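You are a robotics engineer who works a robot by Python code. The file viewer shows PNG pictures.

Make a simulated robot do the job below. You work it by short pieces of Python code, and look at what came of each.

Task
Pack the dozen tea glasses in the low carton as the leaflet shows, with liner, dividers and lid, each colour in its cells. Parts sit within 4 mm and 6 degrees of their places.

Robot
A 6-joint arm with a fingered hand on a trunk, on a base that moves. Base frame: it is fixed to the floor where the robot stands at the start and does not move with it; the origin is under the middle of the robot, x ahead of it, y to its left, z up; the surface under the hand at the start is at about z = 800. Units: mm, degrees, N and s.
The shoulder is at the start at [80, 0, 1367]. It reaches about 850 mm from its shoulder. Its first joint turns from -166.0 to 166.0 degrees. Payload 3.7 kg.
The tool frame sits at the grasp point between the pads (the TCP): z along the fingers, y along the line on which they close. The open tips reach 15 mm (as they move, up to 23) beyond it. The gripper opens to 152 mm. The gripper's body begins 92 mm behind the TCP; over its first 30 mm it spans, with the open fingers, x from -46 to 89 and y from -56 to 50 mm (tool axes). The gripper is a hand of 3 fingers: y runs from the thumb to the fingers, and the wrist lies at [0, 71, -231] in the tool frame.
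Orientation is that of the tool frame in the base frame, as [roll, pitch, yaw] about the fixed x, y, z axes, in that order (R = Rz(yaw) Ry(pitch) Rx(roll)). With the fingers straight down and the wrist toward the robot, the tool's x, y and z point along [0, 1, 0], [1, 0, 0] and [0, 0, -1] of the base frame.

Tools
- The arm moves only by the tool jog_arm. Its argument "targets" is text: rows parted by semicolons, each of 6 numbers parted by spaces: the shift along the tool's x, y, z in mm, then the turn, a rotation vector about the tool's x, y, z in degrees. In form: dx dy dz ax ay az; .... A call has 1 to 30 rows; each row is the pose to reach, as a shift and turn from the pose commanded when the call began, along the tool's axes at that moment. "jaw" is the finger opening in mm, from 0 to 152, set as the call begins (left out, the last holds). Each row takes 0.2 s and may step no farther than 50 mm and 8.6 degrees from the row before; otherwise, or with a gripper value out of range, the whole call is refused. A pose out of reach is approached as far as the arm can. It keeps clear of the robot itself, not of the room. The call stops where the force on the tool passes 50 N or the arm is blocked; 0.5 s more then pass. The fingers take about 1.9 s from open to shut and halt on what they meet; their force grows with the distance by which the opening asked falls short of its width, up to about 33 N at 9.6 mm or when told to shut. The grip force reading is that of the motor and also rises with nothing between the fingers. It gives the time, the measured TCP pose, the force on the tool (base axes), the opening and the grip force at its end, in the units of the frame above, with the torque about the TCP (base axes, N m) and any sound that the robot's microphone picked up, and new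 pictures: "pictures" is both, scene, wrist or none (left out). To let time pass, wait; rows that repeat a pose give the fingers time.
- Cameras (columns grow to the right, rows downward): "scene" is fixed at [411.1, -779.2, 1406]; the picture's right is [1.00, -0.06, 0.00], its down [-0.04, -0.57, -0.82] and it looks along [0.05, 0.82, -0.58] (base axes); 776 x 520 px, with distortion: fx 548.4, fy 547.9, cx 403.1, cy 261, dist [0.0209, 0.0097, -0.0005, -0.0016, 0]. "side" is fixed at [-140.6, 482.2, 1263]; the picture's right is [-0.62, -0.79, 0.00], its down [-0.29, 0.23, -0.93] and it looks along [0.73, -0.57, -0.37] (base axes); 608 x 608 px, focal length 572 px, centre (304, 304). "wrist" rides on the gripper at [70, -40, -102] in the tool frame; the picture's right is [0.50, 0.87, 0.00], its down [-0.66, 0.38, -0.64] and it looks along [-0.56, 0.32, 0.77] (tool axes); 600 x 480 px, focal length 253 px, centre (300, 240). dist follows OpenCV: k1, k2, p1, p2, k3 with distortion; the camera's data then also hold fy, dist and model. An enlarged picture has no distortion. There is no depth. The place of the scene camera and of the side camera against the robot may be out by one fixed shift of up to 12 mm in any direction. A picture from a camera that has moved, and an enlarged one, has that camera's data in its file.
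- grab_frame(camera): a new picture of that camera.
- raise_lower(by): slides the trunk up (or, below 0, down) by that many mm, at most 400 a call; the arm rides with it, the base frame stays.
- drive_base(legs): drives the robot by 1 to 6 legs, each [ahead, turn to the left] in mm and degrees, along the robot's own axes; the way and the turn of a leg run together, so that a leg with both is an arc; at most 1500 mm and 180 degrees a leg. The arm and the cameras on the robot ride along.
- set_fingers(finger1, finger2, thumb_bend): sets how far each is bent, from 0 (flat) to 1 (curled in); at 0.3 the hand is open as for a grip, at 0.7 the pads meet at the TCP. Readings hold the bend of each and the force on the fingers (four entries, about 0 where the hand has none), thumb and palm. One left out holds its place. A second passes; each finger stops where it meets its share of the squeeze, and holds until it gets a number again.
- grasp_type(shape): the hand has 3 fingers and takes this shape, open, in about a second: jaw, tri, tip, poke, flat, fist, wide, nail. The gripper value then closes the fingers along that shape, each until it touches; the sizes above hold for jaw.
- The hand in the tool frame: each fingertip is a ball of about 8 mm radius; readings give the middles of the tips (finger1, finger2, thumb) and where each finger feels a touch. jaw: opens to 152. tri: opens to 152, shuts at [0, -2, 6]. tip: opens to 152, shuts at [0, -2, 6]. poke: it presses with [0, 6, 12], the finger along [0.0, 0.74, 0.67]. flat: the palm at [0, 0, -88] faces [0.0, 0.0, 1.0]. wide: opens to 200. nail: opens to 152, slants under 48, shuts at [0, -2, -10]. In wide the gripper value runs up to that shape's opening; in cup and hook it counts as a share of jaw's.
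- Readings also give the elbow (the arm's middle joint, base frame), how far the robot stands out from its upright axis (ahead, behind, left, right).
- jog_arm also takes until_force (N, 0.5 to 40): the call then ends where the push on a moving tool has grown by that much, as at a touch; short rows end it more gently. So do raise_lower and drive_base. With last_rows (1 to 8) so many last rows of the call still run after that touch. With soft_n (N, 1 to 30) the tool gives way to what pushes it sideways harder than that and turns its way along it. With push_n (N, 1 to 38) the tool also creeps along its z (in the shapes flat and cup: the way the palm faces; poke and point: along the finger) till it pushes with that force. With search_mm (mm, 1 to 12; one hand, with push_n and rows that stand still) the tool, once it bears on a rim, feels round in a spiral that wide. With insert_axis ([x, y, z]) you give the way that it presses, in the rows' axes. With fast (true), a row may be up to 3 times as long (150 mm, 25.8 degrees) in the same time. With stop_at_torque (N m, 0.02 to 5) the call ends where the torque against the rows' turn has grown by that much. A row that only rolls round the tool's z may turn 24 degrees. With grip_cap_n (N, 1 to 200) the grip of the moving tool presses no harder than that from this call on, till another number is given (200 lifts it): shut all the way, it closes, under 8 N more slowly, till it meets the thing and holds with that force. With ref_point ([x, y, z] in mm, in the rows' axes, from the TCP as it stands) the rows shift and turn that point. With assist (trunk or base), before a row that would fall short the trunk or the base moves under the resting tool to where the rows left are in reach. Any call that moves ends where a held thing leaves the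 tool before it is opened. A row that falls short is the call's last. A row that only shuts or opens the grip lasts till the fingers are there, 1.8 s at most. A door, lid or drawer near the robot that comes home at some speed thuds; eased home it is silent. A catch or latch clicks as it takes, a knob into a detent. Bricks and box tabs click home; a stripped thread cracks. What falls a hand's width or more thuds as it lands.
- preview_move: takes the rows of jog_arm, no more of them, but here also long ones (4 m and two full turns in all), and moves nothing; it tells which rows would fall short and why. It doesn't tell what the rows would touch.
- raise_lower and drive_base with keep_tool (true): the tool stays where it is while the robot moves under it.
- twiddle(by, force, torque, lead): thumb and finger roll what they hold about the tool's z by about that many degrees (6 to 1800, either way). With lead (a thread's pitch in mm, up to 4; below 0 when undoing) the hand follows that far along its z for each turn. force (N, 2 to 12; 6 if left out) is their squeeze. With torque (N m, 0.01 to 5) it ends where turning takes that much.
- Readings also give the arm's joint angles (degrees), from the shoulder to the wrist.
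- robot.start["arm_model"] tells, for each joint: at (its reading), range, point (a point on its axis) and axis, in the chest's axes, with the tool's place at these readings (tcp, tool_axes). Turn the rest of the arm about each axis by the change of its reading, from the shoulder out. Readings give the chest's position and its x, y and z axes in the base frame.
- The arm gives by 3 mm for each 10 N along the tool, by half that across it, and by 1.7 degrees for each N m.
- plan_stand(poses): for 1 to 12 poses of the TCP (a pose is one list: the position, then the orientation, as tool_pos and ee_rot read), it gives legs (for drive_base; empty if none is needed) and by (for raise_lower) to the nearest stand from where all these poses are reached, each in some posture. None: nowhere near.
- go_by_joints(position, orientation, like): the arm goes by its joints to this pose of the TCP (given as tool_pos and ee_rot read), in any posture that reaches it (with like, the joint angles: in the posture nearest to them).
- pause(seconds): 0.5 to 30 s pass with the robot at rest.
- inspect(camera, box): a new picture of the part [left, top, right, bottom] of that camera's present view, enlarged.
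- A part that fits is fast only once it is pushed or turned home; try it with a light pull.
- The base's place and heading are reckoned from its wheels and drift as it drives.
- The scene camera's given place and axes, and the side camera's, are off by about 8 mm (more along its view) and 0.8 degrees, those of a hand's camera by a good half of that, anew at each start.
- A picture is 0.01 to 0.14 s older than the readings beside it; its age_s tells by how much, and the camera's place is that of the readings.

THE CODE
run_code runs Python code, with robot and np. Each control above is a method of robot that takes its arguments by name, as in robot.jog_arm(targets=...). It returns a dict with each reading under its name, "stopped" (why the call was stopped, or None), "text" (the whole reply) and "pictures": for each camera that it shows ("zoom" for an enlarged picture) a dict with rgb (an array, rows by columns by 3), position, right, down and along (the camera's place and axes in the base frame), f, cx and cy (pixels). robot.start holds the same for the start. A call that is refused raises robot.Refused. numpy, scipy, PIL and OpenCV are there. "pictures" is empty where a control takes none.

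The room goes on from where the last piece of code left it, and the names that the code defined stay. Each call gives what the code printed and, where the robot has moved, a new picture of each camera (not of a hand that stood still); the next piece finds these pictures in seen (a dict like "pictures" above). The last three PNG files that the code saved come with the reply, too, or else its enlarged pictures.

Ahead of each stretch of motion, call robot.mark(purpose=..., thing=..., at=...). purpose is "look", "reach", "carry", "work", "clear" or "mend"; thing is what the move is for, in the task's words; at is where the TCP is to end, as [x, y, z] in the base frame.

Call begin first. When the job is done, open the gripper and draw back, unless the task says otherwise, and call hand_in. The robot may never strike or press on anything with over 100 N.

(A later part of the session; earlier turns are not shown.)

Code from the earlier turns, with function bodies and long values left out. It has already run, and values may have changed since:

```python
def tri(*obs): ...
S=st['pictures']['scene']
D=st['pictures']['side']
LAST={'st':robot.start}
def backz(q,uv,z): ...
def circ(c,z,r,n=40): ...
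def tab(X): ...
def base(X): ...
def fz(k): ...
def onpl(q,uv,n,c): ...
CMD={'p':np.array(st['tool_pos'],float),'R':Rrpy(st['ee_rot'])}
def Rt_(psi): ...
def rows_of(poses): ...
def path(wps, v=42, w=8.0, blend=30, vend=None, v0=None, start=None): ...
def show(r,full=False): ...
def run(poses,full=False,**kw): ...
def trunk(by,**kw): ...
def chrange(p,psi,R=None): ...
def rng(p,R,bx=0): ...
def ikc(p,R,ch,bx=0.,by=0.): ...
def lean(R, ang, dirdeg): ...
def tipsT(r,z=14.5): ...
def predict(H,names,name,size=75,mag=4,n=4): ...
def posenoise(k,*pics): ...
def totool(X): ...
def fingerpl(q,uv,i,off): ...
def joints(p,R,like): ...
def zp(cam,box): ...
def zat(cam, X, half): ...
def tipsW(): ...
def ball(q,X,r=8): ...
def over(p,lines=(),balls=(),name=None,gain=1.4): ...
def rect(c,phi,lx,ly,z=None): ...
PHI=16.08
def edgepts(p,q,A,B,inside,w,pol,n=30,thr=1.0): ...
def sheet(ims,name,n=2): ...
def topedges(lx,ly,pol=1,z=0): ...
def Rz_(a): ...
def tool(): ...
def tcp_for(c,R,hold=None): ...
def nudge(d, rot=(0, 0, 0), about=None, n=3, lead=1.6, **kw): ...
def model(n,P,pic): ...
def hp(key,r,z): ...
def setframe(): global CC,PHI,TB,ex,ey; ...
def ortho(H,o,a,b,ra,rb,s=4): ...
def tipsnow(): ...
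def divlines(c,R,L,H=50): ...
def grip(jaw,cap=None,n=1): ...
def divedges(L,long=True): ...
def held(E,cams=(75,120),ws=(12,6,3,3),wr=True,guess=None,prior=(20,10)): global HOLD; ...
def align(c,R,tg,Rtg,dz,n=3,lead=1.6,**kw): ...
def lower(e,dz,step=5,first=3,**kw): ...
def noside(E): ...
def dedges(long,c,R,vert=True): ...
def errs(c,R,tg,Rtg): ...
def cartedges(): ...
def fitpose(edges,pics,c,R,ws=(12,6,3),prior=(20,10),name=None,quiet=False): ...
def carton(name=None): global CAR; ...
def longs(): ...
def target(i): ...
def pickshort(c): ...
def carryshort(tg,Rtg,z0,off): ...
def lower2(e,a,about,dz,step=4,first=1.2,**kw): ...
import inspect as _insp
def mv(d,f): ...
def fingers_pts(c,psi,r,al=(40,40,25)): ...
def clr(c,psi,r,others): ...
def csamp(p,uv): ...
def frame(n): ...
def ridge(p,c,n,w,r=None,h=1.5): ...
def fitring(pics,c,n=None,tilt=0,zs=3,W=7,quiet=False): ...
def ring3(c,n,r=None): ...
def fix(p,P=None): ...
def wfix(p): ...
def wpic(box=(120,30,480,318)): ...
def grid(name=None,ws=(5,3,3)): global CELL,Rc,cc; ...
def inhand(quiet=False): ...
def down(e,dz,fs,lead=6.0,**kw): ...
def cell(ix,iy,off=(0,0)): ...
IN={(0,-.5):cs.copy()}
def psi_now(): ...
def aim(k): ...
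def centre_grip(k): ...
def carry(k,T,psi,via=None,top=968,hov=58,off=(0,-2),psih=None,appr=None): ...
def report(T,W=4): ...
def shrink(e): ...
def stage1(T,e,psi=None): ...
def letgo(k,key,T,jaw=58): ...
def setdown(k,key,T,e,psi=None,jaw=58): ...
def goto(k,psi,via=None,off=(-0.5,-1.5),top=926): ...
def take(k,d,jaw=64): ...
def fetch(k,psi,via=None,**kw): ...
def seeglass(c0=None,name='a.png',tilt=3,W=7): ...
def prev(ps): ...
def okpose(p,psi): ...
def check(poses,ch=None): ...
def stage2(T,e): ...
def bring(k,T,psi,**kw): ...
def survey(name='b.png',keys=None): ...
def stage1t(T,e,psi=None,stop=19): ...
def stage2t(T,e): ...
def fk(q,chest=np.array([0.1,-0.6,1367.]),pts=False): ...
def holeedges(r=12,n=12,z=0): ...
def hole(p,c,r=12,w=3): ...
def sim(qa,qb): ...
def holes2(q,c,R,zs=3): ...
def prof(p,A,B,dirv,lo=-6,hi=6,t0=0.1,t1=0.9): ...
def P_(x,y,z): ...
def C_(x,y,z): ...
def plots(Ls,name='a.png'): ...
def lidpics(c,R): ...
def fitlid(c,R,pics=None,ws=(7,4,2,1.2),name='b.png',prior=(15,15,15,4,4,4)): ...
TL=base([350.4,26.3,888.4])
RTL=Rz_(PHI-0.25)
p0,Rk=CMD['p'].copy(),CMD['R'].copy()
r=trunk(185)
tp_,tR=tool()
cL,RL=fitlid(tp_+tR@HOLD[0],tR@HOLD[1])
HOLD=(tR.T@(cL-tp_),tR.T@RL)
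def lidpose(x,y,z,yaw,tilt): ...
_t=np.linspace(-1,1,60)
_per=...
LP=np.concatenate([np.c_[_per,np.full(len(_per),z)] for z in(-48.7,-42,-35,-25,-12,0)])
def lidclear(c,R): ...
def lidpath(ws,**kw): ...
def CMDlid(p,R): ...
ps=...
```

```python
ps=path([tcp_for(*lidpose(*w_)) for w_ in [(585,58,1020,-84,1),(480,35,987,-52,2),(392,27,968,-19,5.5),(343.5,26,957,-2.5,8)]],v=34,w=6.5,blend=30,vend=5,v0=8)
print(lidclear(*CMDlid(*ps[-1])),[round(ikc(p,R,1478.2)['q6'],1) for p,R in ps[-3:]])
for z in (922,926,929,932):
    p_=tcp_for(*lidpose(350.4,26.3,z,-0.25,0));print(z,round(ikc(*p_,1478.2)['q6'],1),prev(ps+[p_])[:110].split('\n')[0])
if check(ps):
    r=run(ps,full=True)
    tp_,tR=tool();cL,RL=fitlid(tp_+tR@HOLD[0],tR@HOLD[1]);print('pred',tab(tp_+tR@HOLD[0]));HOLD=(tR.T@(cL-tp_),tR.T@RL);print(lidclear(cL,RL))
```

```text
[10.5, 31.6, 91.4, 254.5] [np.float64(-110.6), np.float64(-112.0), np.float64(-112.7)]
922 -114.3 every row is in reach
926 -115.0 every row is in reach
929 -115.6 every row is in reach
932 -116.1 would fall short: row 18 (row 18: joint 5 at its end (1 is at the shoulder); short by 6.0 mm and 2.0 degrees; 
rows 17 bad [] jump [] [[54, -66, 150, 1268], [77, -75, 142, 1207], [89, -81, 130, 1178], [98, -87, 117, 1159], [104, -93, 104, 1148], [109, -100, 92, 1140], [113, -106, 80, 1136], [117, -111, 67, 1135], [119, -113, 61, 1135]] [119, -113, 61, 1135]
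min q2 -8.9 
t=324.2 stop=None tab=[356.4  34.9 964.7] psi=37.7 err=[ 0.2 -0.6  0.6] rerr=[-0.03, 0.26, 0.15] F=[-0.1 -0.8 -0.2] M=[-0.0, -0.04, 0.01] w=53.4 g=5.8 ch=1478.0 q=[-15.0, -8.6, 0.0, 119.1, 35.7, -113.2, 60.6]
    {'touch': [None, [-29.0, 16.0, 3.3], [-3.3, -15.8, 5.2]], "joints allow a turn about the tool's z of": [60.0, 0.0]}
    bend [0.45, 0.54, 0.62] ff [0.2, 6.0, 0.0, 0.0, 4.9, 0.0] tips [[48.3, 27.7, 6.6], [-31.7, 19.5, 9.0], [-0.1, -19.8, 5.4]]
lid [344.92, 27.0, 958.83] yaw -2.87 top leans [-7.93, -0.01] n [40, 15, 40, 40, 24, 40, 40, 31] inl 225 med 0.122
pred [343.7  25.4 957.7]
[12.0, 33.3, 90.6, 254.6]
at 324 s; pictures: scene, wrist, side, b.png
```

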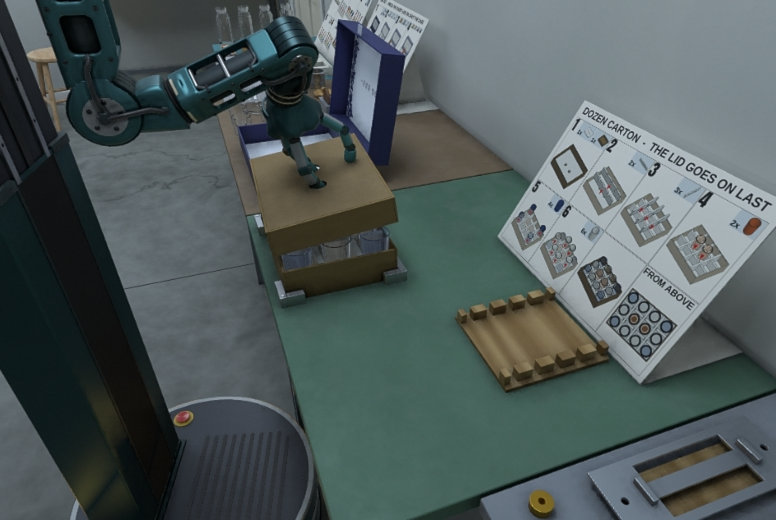

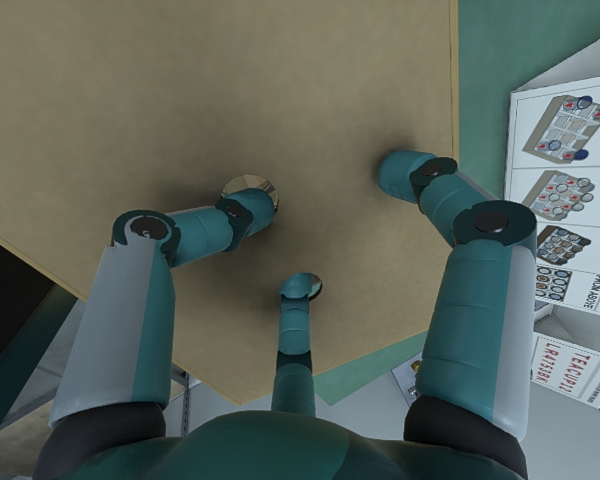

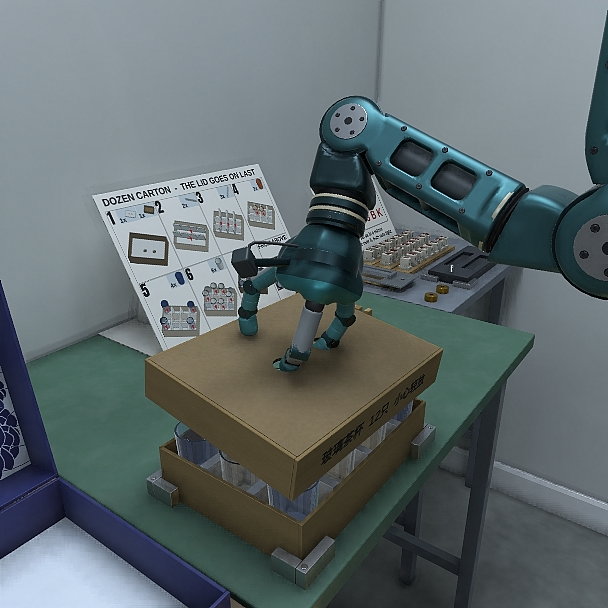

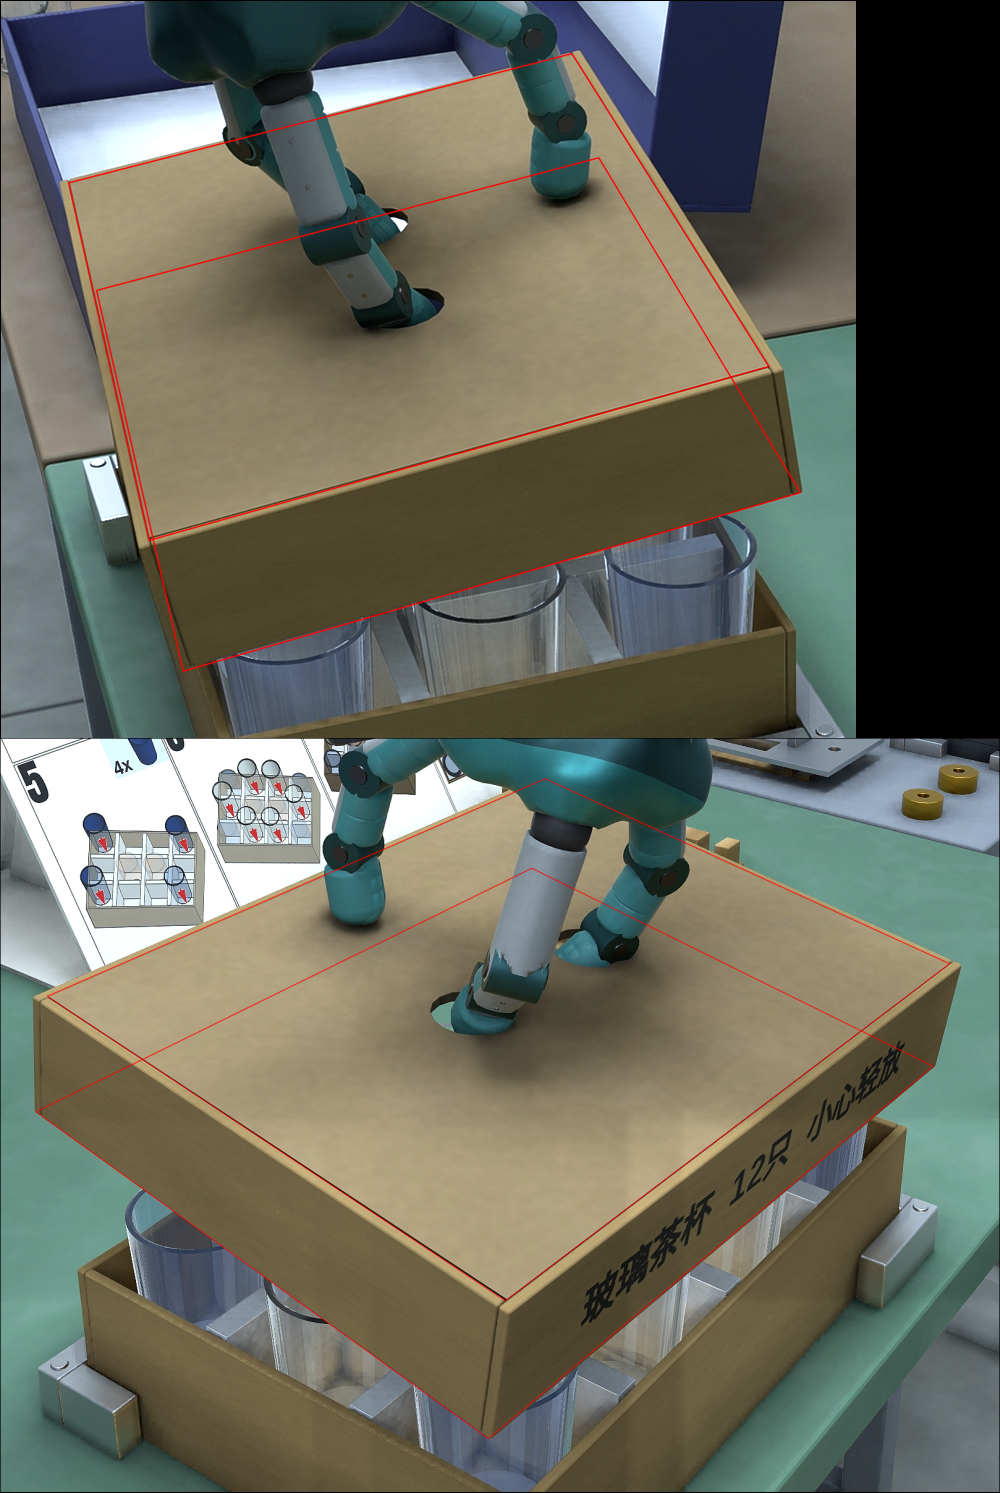

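```python
def rel(c1,R1):
    Rr_=R1@RL.T;return c1+Rr_@(CMD['p']-cL),Rr_@CMD['R']
W_=[(344.3,26.3,954,-2.2,7.7),(344,26.3,946,-1.4,6.8),(345.4,26.3,937,-0.7,5.2),(347.4,26.3,928,-0.3,3.1),(349.4,26.3,921,-0.25,1.1),(350.4,26.3,917,-0.25,0)]
ps=[rel(*lidpose(*w_)) for w_ in W_]
for w_,p_ in zip(W_,ps): print(w_,lidclear(*lidpose(*w_)),round(ikc(*p_,1478.2)['q6'],1))
if check(ps):
    r=run(ps,full=True,until_force=2.5)
    tp_,tR=tool();cL,RL=fitlid(tp_+tR@HOLD[0],tR@HOLD[1]);print('pred',tab(tp_+tR@HOLD[0]));HOLD=(tR.T@(cL-tp_),tR.T@RL);print(lidclear(cL,RL))
    def gaps(c,R):
        # lower inner corners of the lid against the carton's outer corners
        return [np.round((RTL.T@(c+R@[a*102.2,b*136.45,-48.7]-TL)*[a,b,1]+[-100.2,-133.9,888.4-862.8]),1).tolist() for a in(-1,1) for b in(-1,1)]
    print(gaps(cL,RL))
```

```text
(344.3, 26.3, 954, -2.2, 7.7) [8.1, 29.0, 90.6, 251.9] -112.5
(344, 26.3, 946, -1.4, 6.8) [6.2, 22.8, 89.7, 246.9] -112.3
(345.4, 26.3, 937, -0.7, 5.2) [7.0, 16.5, 88.8, 239.7] -112.5
(347.4, 26.3, 928, -0.3, 3.1) [6.3, 11.2, 88.2, 232.2] -112.9
(349.4, 26.3, 921, -0.25, 1.1) [6.4, 7.7, 88.0, 226.3] -113.3
(350.4, 26.3, 917, -0.25, 0) [6.4, 5.6, 88.0, 223.2] -113.4
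rows 6 bad [] jump [] [[118, -113, 59, 1135], [116, -112, 58, 1135], [113, -113, 58, 1135], [110, -113, 57, 1135], [106, -113, 58, 1135], [105, -113, 58, 1135]] [105, -113, 58, 1135]
min q2 -8.9 
t=326.4 stop=None tab=[362.6  33.6 919.4] psi=38.9 err=[ 0.8 -1.7 -1.2] rerr=[0.05, -0.01, -0.11] F=[-0.2 -0.2 -1. ] M=[-0.01, -0.03, 0.01] w=53.4 g=5.4 ch=1478.0 q=[-14.7, -3.2, 0.0, 104.4, 34.8, -113.5, 57.2]
    {'touch': [None, [-29.0, 16.0, 4.0], [-2.2, -15.1, 5.2]], "joints allow a turn about the tool's z of": [110.0, 0.0]}
    bend [0.45, 0.54, 0.62] ff [0.2, 5.9, 0.0, 0.0, 4.9, 0.0] tips [[48.3, 27.7, 6.6], [-31.7, 19.5, 9.0], [-0.1, -19.8, 5.4]]
lid [349.99, 24.86, 915.51] yaw -0.52 top leans [-0.04, 0.06] n [40, 19, 40, 32, 0, 40, 40, 31] inl 221 med 0.075
pred [350.9  25.2 915.1]
[5.2, 3.9, 89.8, 223.1]
[[3.0, 3.6, 4.1], [1.7, 1.5, 3.8], [1.0, 4.5, 4.2], [2.3, 0.6, 3.9]]
at 326 s; pictures: scene, wrist, side, b.png
```

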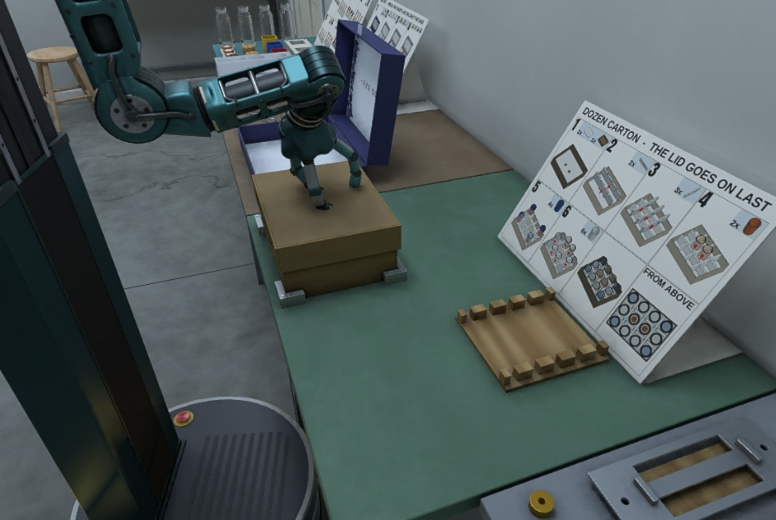

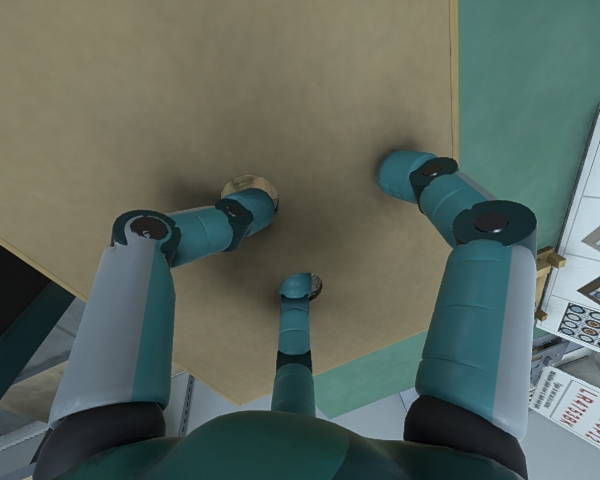

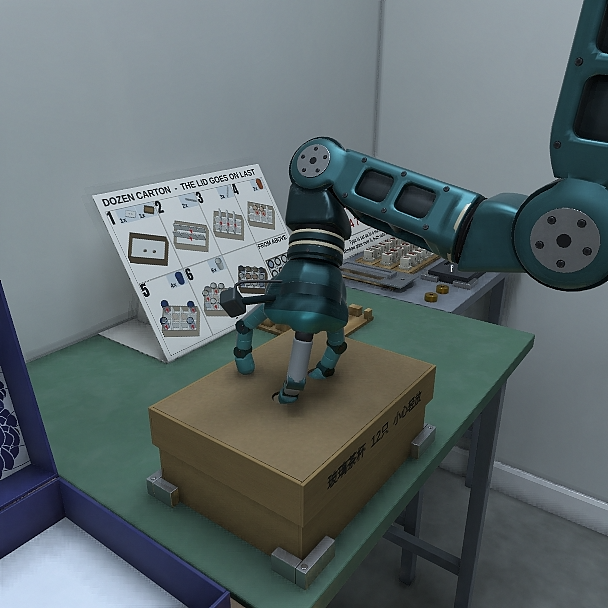

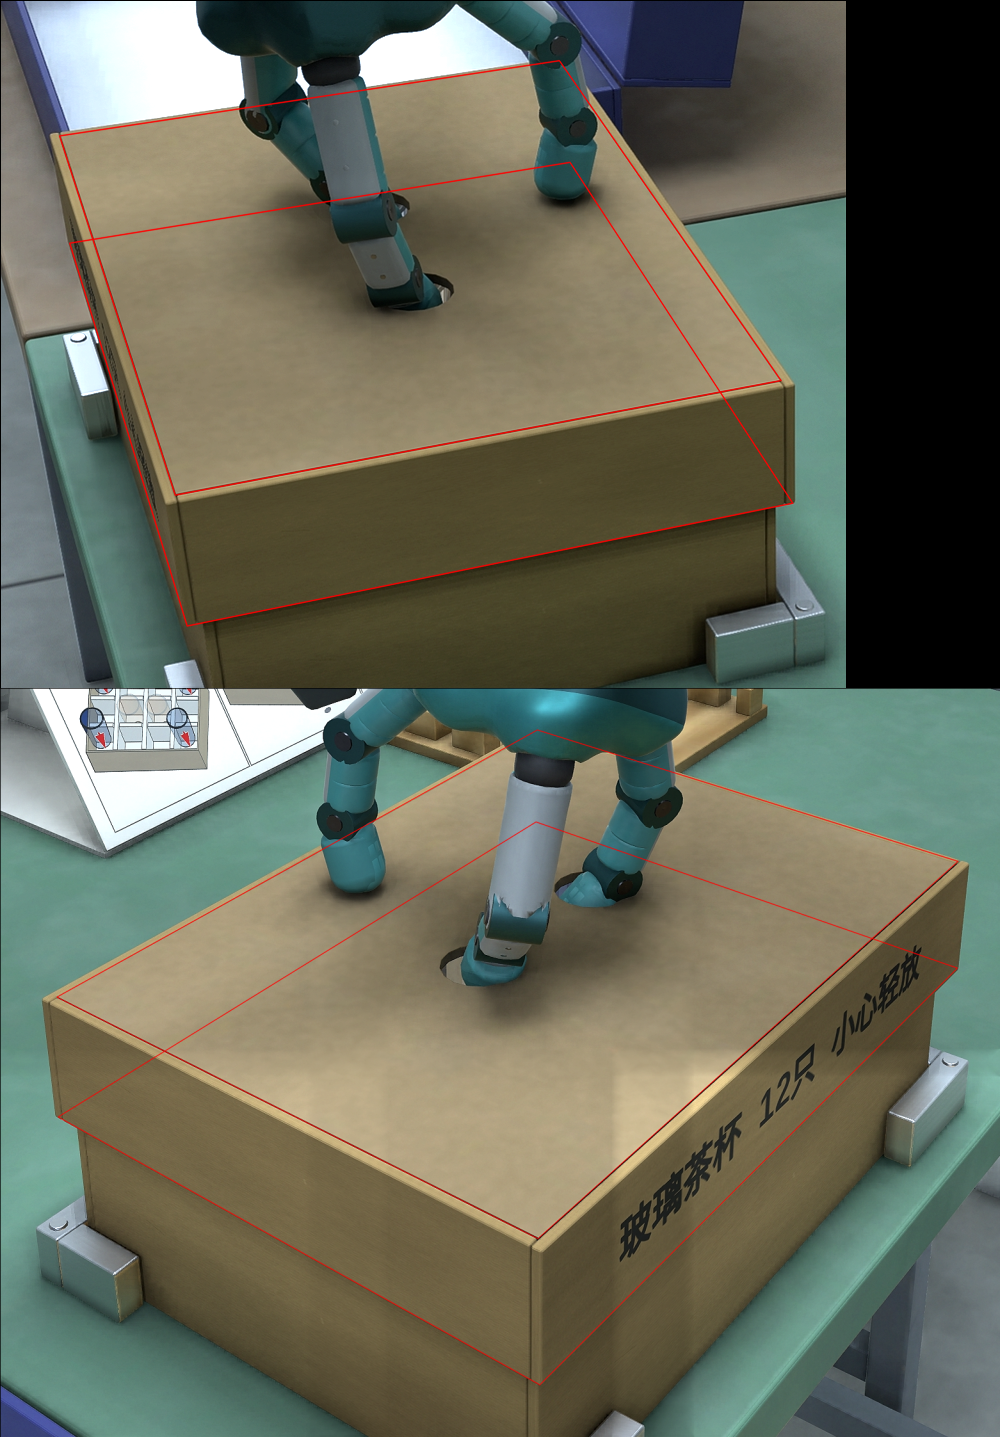

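```python
p0,Rk=CMD['p'].copy(),CMD['R'].copy();Rr_=Rz_(0.2)
ps=[(cL+Rr_@(p0-cL)+base([0.3,0.9,-z]),Rr_@Rk) for z in(1.2,3.5,6.5,9.5)]
r=run(ps,full=True,until_force=2)
tp_,tR=tool();cL,RL=fitlid(tp_+tR@HOLD[0],tR@HOLD[1]);print('pred',tab(tp_+tR@HOLD[0]));HOLD=(tR.T@(cL-tp_),tR.T@RL);print(gaps(cL,RL))
```

```text
t=327.6 stop=None tab=[362.8  36.5 910.6] psi=39.4 err=[ 0.7  0.2 -0.5] rerr=[0.03, -0.15, 0.17] F=[0.1 0.2 0.1] M=[-0.01, -0.01, 0.02] w=53.4 g=5.7 ch=1478.0 q=[-15.1, -3.1, 0.0, 102.3, 34.3, -111.9, 55.9]
    {'touch': [None, [-29.7, 16.0, 3.3], [-3.2, -15.5, 4.9]], "joints allow a turn about the tool's z of": [110.0, 0.0]}
    bend [0.45, 0.54, 0.62] ff [0.2, 5.9, 0.0, 0.1, 4.9, 0.1] tips [[48.3, 27.7, 6.6], [-31.7, 19.5, 9.0], [-0.1, -19.8, 5.4]]
lid [350.59, 26.62, 906.73] yaw -0.03 top leans [-0.08, 0.07] n [40, 19, 40, 31, 0, 40, 40, 31] inl 234 med 0.078
pred [350.3  27.6 906.7]
[[1.2, 2.7, -4.8], [2.3, 2.4, -5.1], [2.8, 1.9, -4.5], [1.7, 3.2, -4.8]]
at 328 s; pictures: scene, wrist, side, b.png
```

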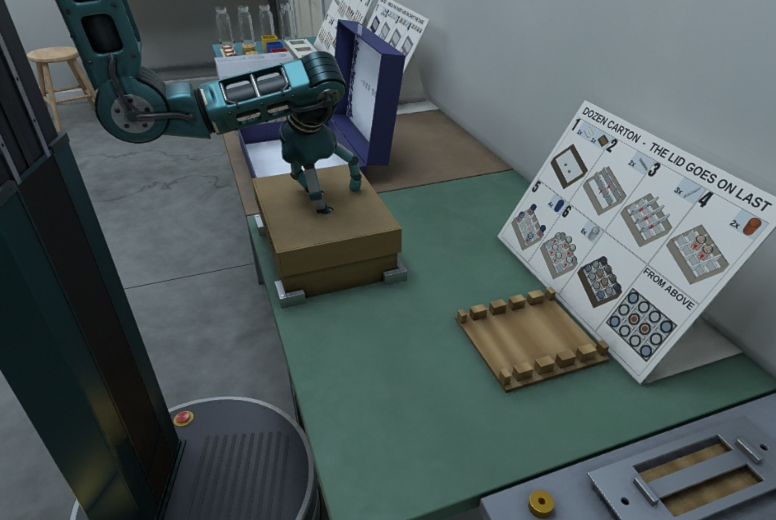

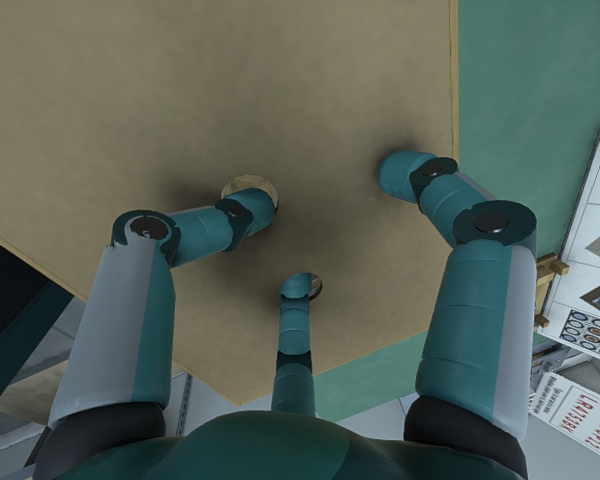

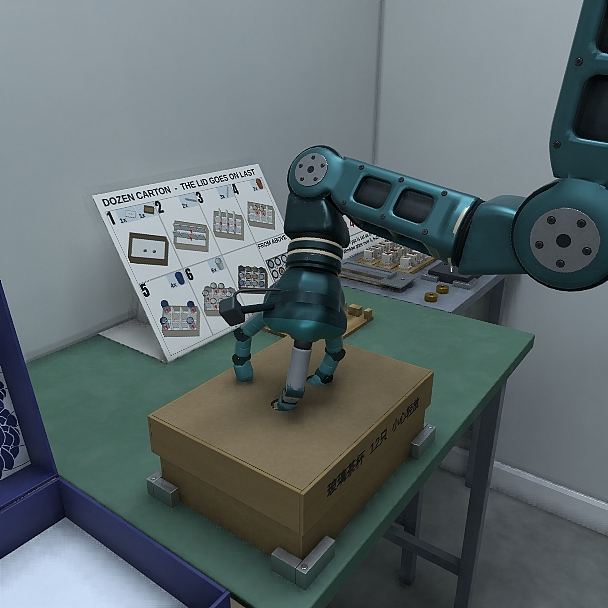

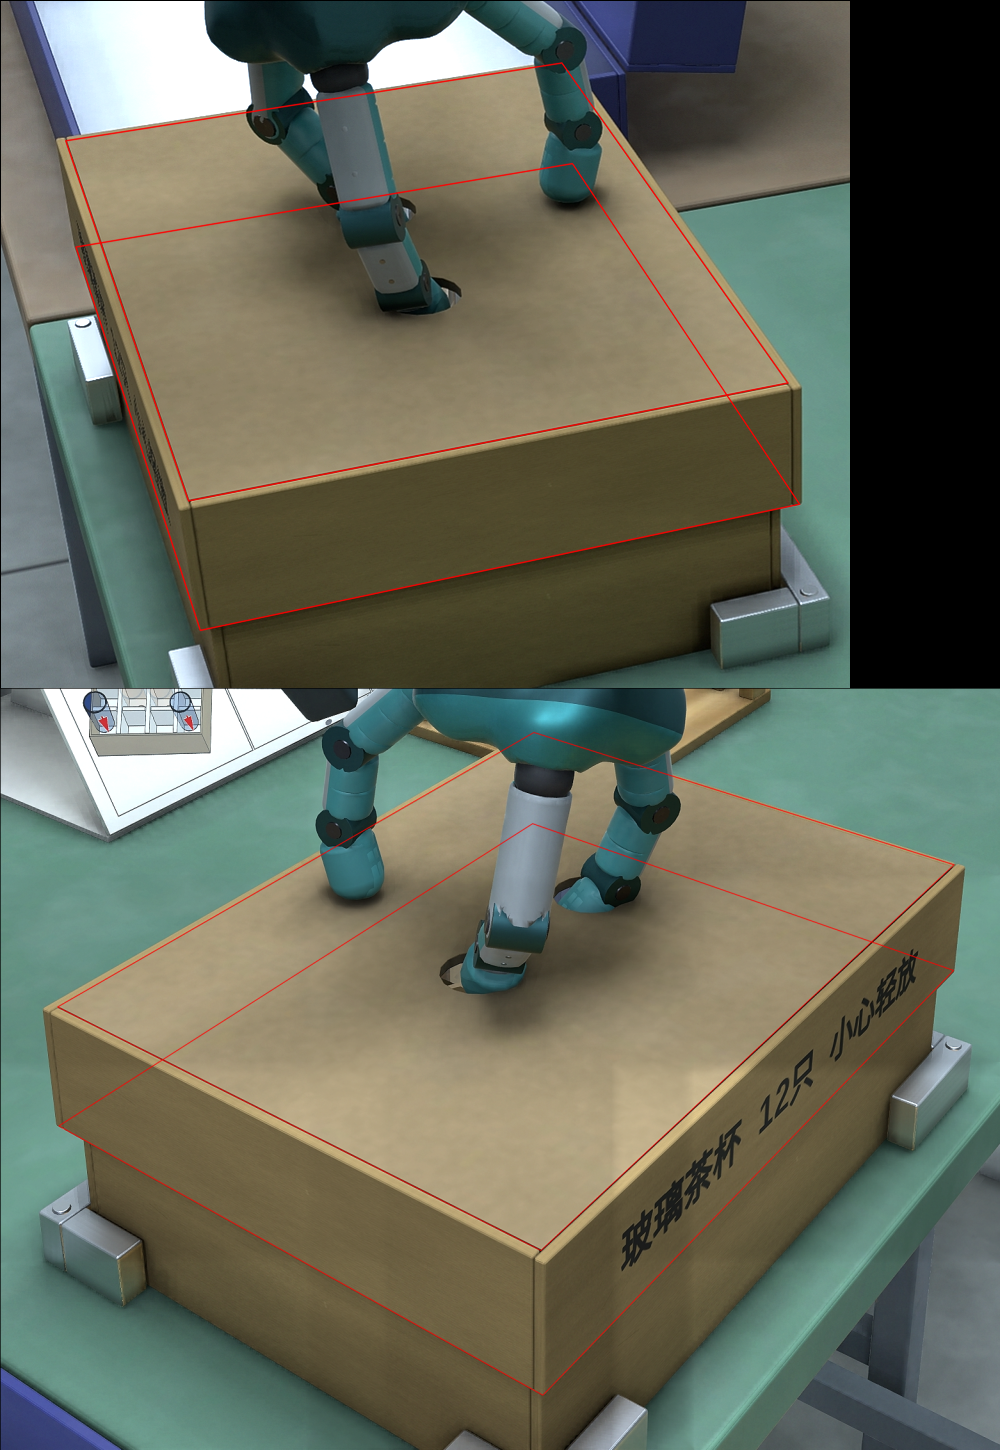

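```python
robot.mark(purpose='work',thing='lid',at=[float(v) for v in CMD['p']-[0,0,18.5]])
p0,Rk=CMD['p'].copy(),CMD['R'].copy()
ps=[(p0+[0,0,-z],Rk) for z in(3.5,8,12.5,16,18,19.7)]
r=run(ps,full=True,until_force=3);CMD['R']=Rk
tp_,tR=tool();cL,RL=fitlid(tp_+tR@HOLD[0],tR@HOLD[1]);print('pred',tab(tp_+tR@HOLD[0]));print(gaps(cL,RL))
```

```text
t=329.5 stop=stopped in row 6: the force on the tool changed by as much as was asked; the commanded pose now lies on the row's line, as far along as the tool got tab=[364.3  34.6 894.1] psi=39.3 err=[0. 0. 0.] rerr=[0.0, 0.0, 0.0] F=[ 0.9 -1.  -0.4] M=[0.07, 0.02, -0.06] w=57.7 g=1.4 ch=1477.9 q=[-14.9, -2.9, 0.0, 98.4, 33.6, -108.8, 53.5]
    {'touch': [None, [-26.5, 15.9, 4.5], [-7.6, -36.1, -2.7]], "joints allow a turn about the tool's z of": [110.0, -10.0], 'stopped in row 6': "the force on the tool changed by as much as was asked; the commanded pose now lies on the row's line, as far along as the tool got"}
    bend [0.45, 0.56, 0.61] ff [0.1, 1.6, 0.0, 0.0, 2.1, 0.1] tips [[47.8, 27.8, 6.2], [-29.6, 16.6, 7.5], [0.0, -27.4, 7.0]]
time: 329.5
tool_pos: [340.3, 134.5, 894.1]
ee_rot: [173.9, -10.6, 55.4]
force: [1.1, -0.7, -0.4]
wrist_torque: [0.06, 0.04, -0.06]
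width: 57.7
gripper_force: 1.4
shape: fingers
bend: [0.45, 0.56, 0.61]
finger forces: [0.1, 1.6, 0.0, 0.0, 2.1, 0.1]
fingertips: [[47.8, 27.8, 6.2], [-29.6, 16.6, 7.5], [0.0, -27.4, 7.0]]
touch: [-, [-26.5, 15.9, 4.5], [-7.6, -36.1, -2.7]]
joint angles: [-14.9, -2.9, 
lid [350.9, 27.27, 889.77] yaw -0.25 top leans [-0.06, 0.18] n [40, 25, 40, 30, 0, 40, 40, 30] inl 244 med 0.085
pred [352.   24.8 890.3]
[[1.4, 1.7, -21.4], [1.5, 3.4, -22.3], [2.6, 1.7, -21.2], [2.5, 3.4, -22.1]]
at 329 s; pictures: scene, wrist, side, b.png
```

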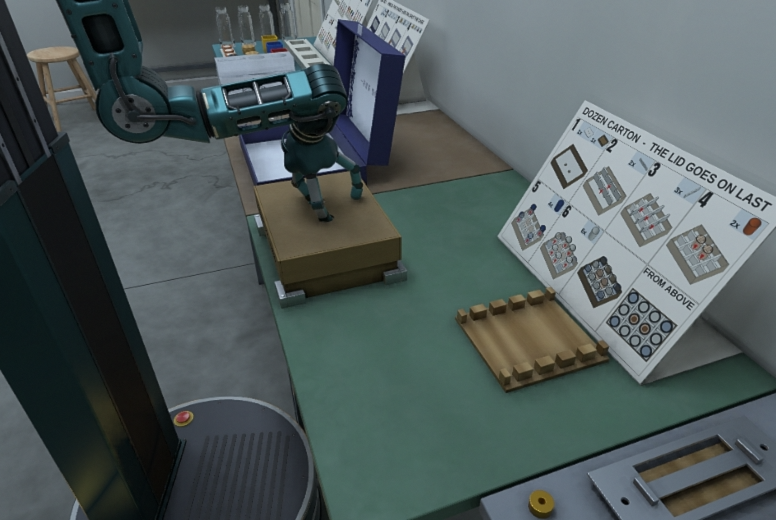

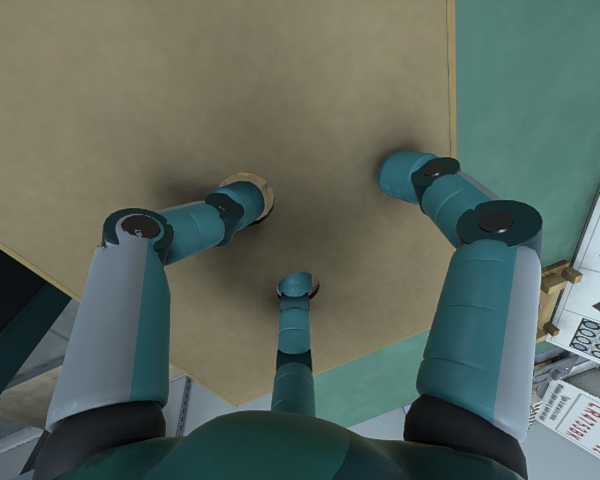

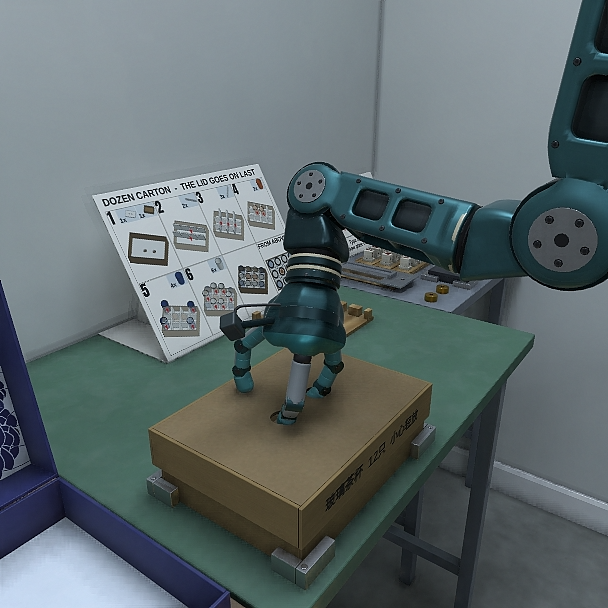

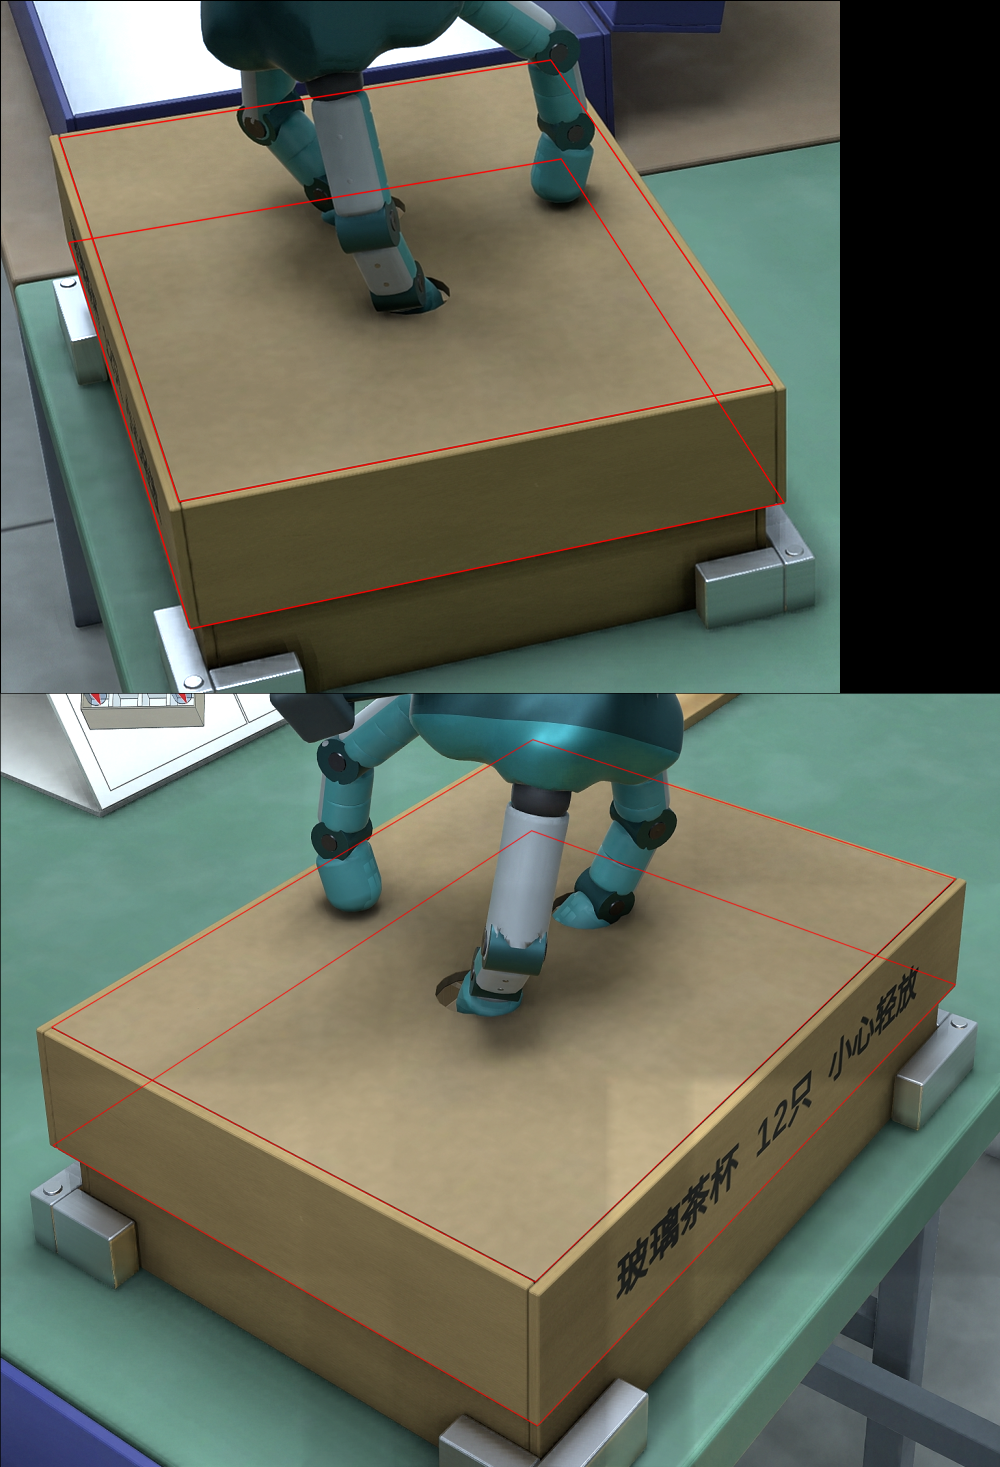

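```python
tp_,tR=tool();Hs=[cL+RL@[0,s_*33.9,0] for s_ in(-1,1)]
print('holes',tab(np.array(Hs)));print('tips',tab(tipsW()))
print('touch',tab(np.array([tp_+tR@np.array(t_) for t_ in LAST['st']['touch'][1:]])))
# offset of the true hand from the readings, from the pinch before contact
tq=np.array([[-29.3,16,3.6],[-2.9,-15.5,5.0]]);loc=(tq-HOLD[0])@HOLD[1];print('pinch points in lid frame',loc)
print('tips before in lid frame',(np.array([[-31.7,19.5,9.0],[-0.1,-19.8,5.4]])-HOLD[0])@HOLD[1])
for b,(r2,rt) in {'now':(33.9,27.4),'a':(39.7,31),'b':(39.7,34),'c':(37,36.4)}.items():
    T_=np.array([[-.866*r2,.5*r2,6],[0,-rt,6]])@tR.T+tp_;print(b,(T_-cL)@RL)
q=wpic((150,130,400,330))
sheet([over(zat('scene',cL,44),gain=1.7),over(zat('side',cL,52),gain=1.7),over(q,gain=1.3)],'a.png')
```

```text
holes [[350.8  -6.6 889.9]
 [351.   61.2 889.7]]
tips [[419.   42.8 899.7]
 [353.5   3.4 883.1]
 [348.9  56.3 884.4]]
touch [[354.8   5.8 886.5]
 [335.8  58.  891.6]]
pinch points in lid frame [[  0.6 -20.8  -3.4]
 [  1.6  20.3  -3.2]]
tips before in lid frame [[  2.1 -24.9  -8.7]
 [  1.1  25.4  -3.5]]
now [[  2.8 -24.   -5.2]
 [ -2.3  29.   -4.3]]
a [[  0.8 -29.4  -5.9]
 [ -4.5  31.8  -4.7]]
b [[  0.8 -29.4  -5.9]
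 [ -6.4  34.1  -5. ]]
c [[  1.7 -26.9  -5.6]
 [ -7.9  36.   -5.2]]
at 329 s; pictures: a.png
```

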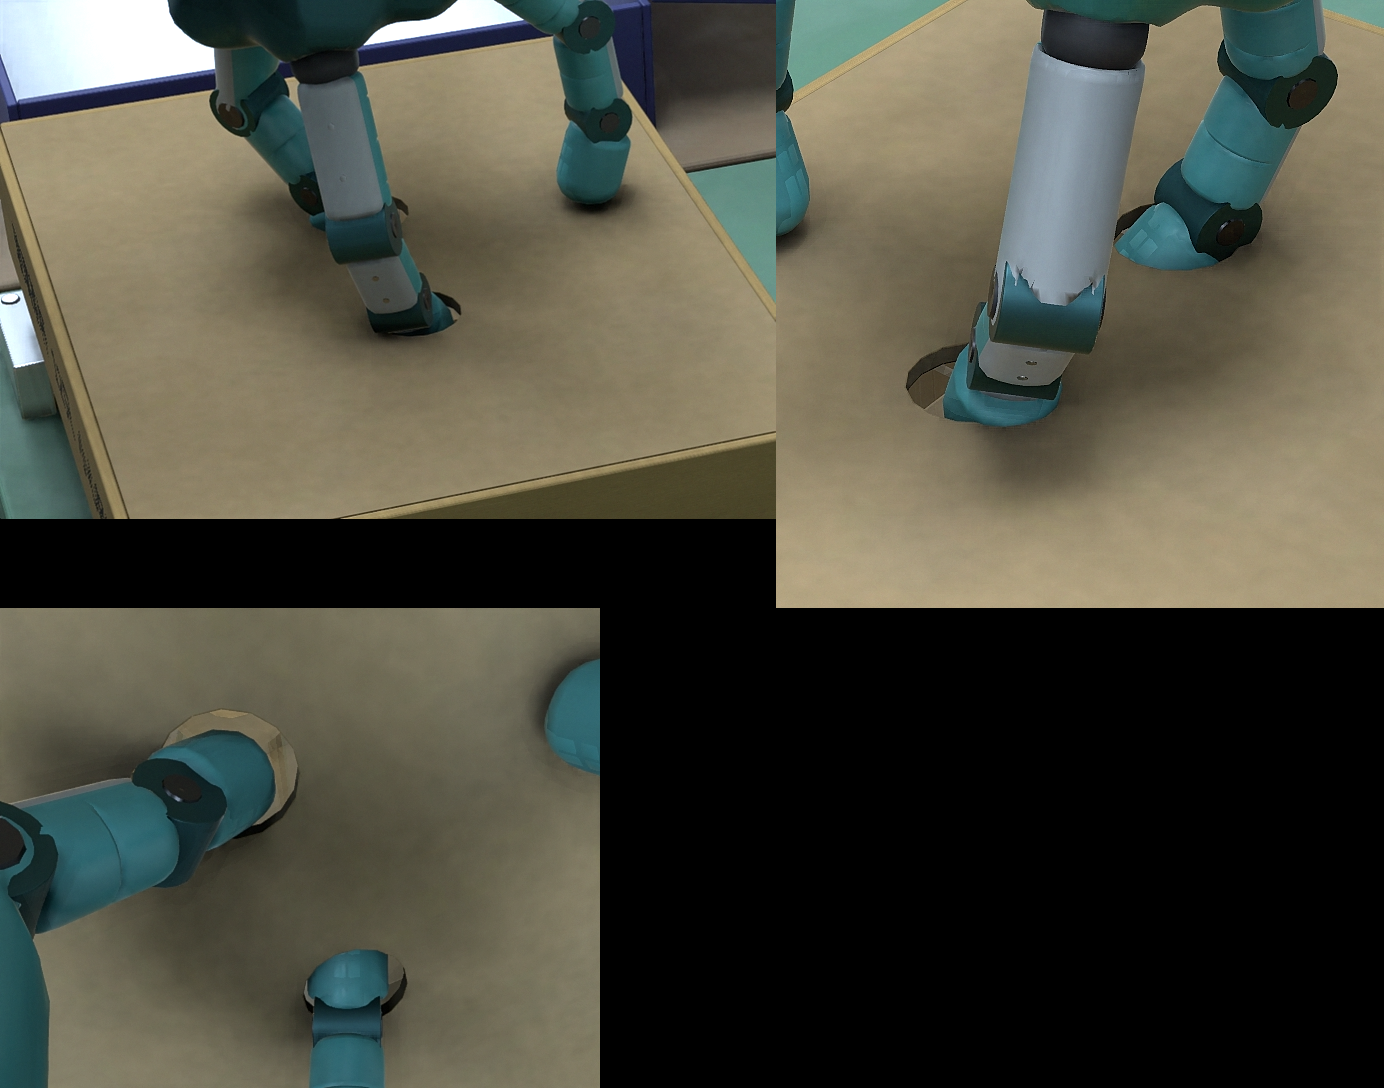

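```python
robot.mark(purpose='clear',thing='lid',at=[float(v) for v in CMD['p']+[0,0,40]])
r=show(robot.set_fingers(finger2=0.525,thumb_bend=0.61),True)
cL,RL=fitlid(cL,RL,name=None);print(gaps(cL,RL));print('tips in lid frame',(tipsW()-cL)@RL)
q=wpic((150,130,400,330))
sheet([over(zat('scene',cL,44),gain=1.7),over(zat('side',cL,52),gain=1.7),over(q,gain=1.3)],'a.png')
```

```text
t=330.8 stop=None tab=[363.3  34.8 893.5] psi=39.4 err=[-1.   0.2 -0.6] rerr=[0.05, -0.01, 0.19] F=[ 0.3  0.6 -0.4] M=[0.04, -0.04, 0.04] w=56.9 g=0.4 ch=1477.9 q=[-15.0, -2.9, 0.0, 98.5, 33.5, -108.8, 53.6]
    {'mean force': [0.19, 0.11, 0.82], 'touch': [[50.6, 29.0, 15.2], None, None]}
    bend [0.45, 0.54, 0.61] ff [0.2, 0.1, 0.1, 0.0, 0.0, 0.0] tips [[47.8, 27.8, 6.2], [-34.6, 19.3, 8.3], [-0.1, -24.8, 6.1]]
lid [349.36, 26.41, 889.69] yaw -0.31 top leans [-0.05, 0.14] n [40, 24, 40, 30, 0, 40, 40, 30] inl 244 med 0.06
[[3.1, 2.5, -21.6], [2.9, 2.6, -22.2], [0.9, 2.7, -21.4], [1.1, 2.4, -22.1]]
tips in lid frame [[ 68.6  17.    9.5]
 [  1.4 -28.   -8.7]
 [ -0.3  27.9  -4.7]]
at 331 s; pictures: scene, wrist, side, a.png
```

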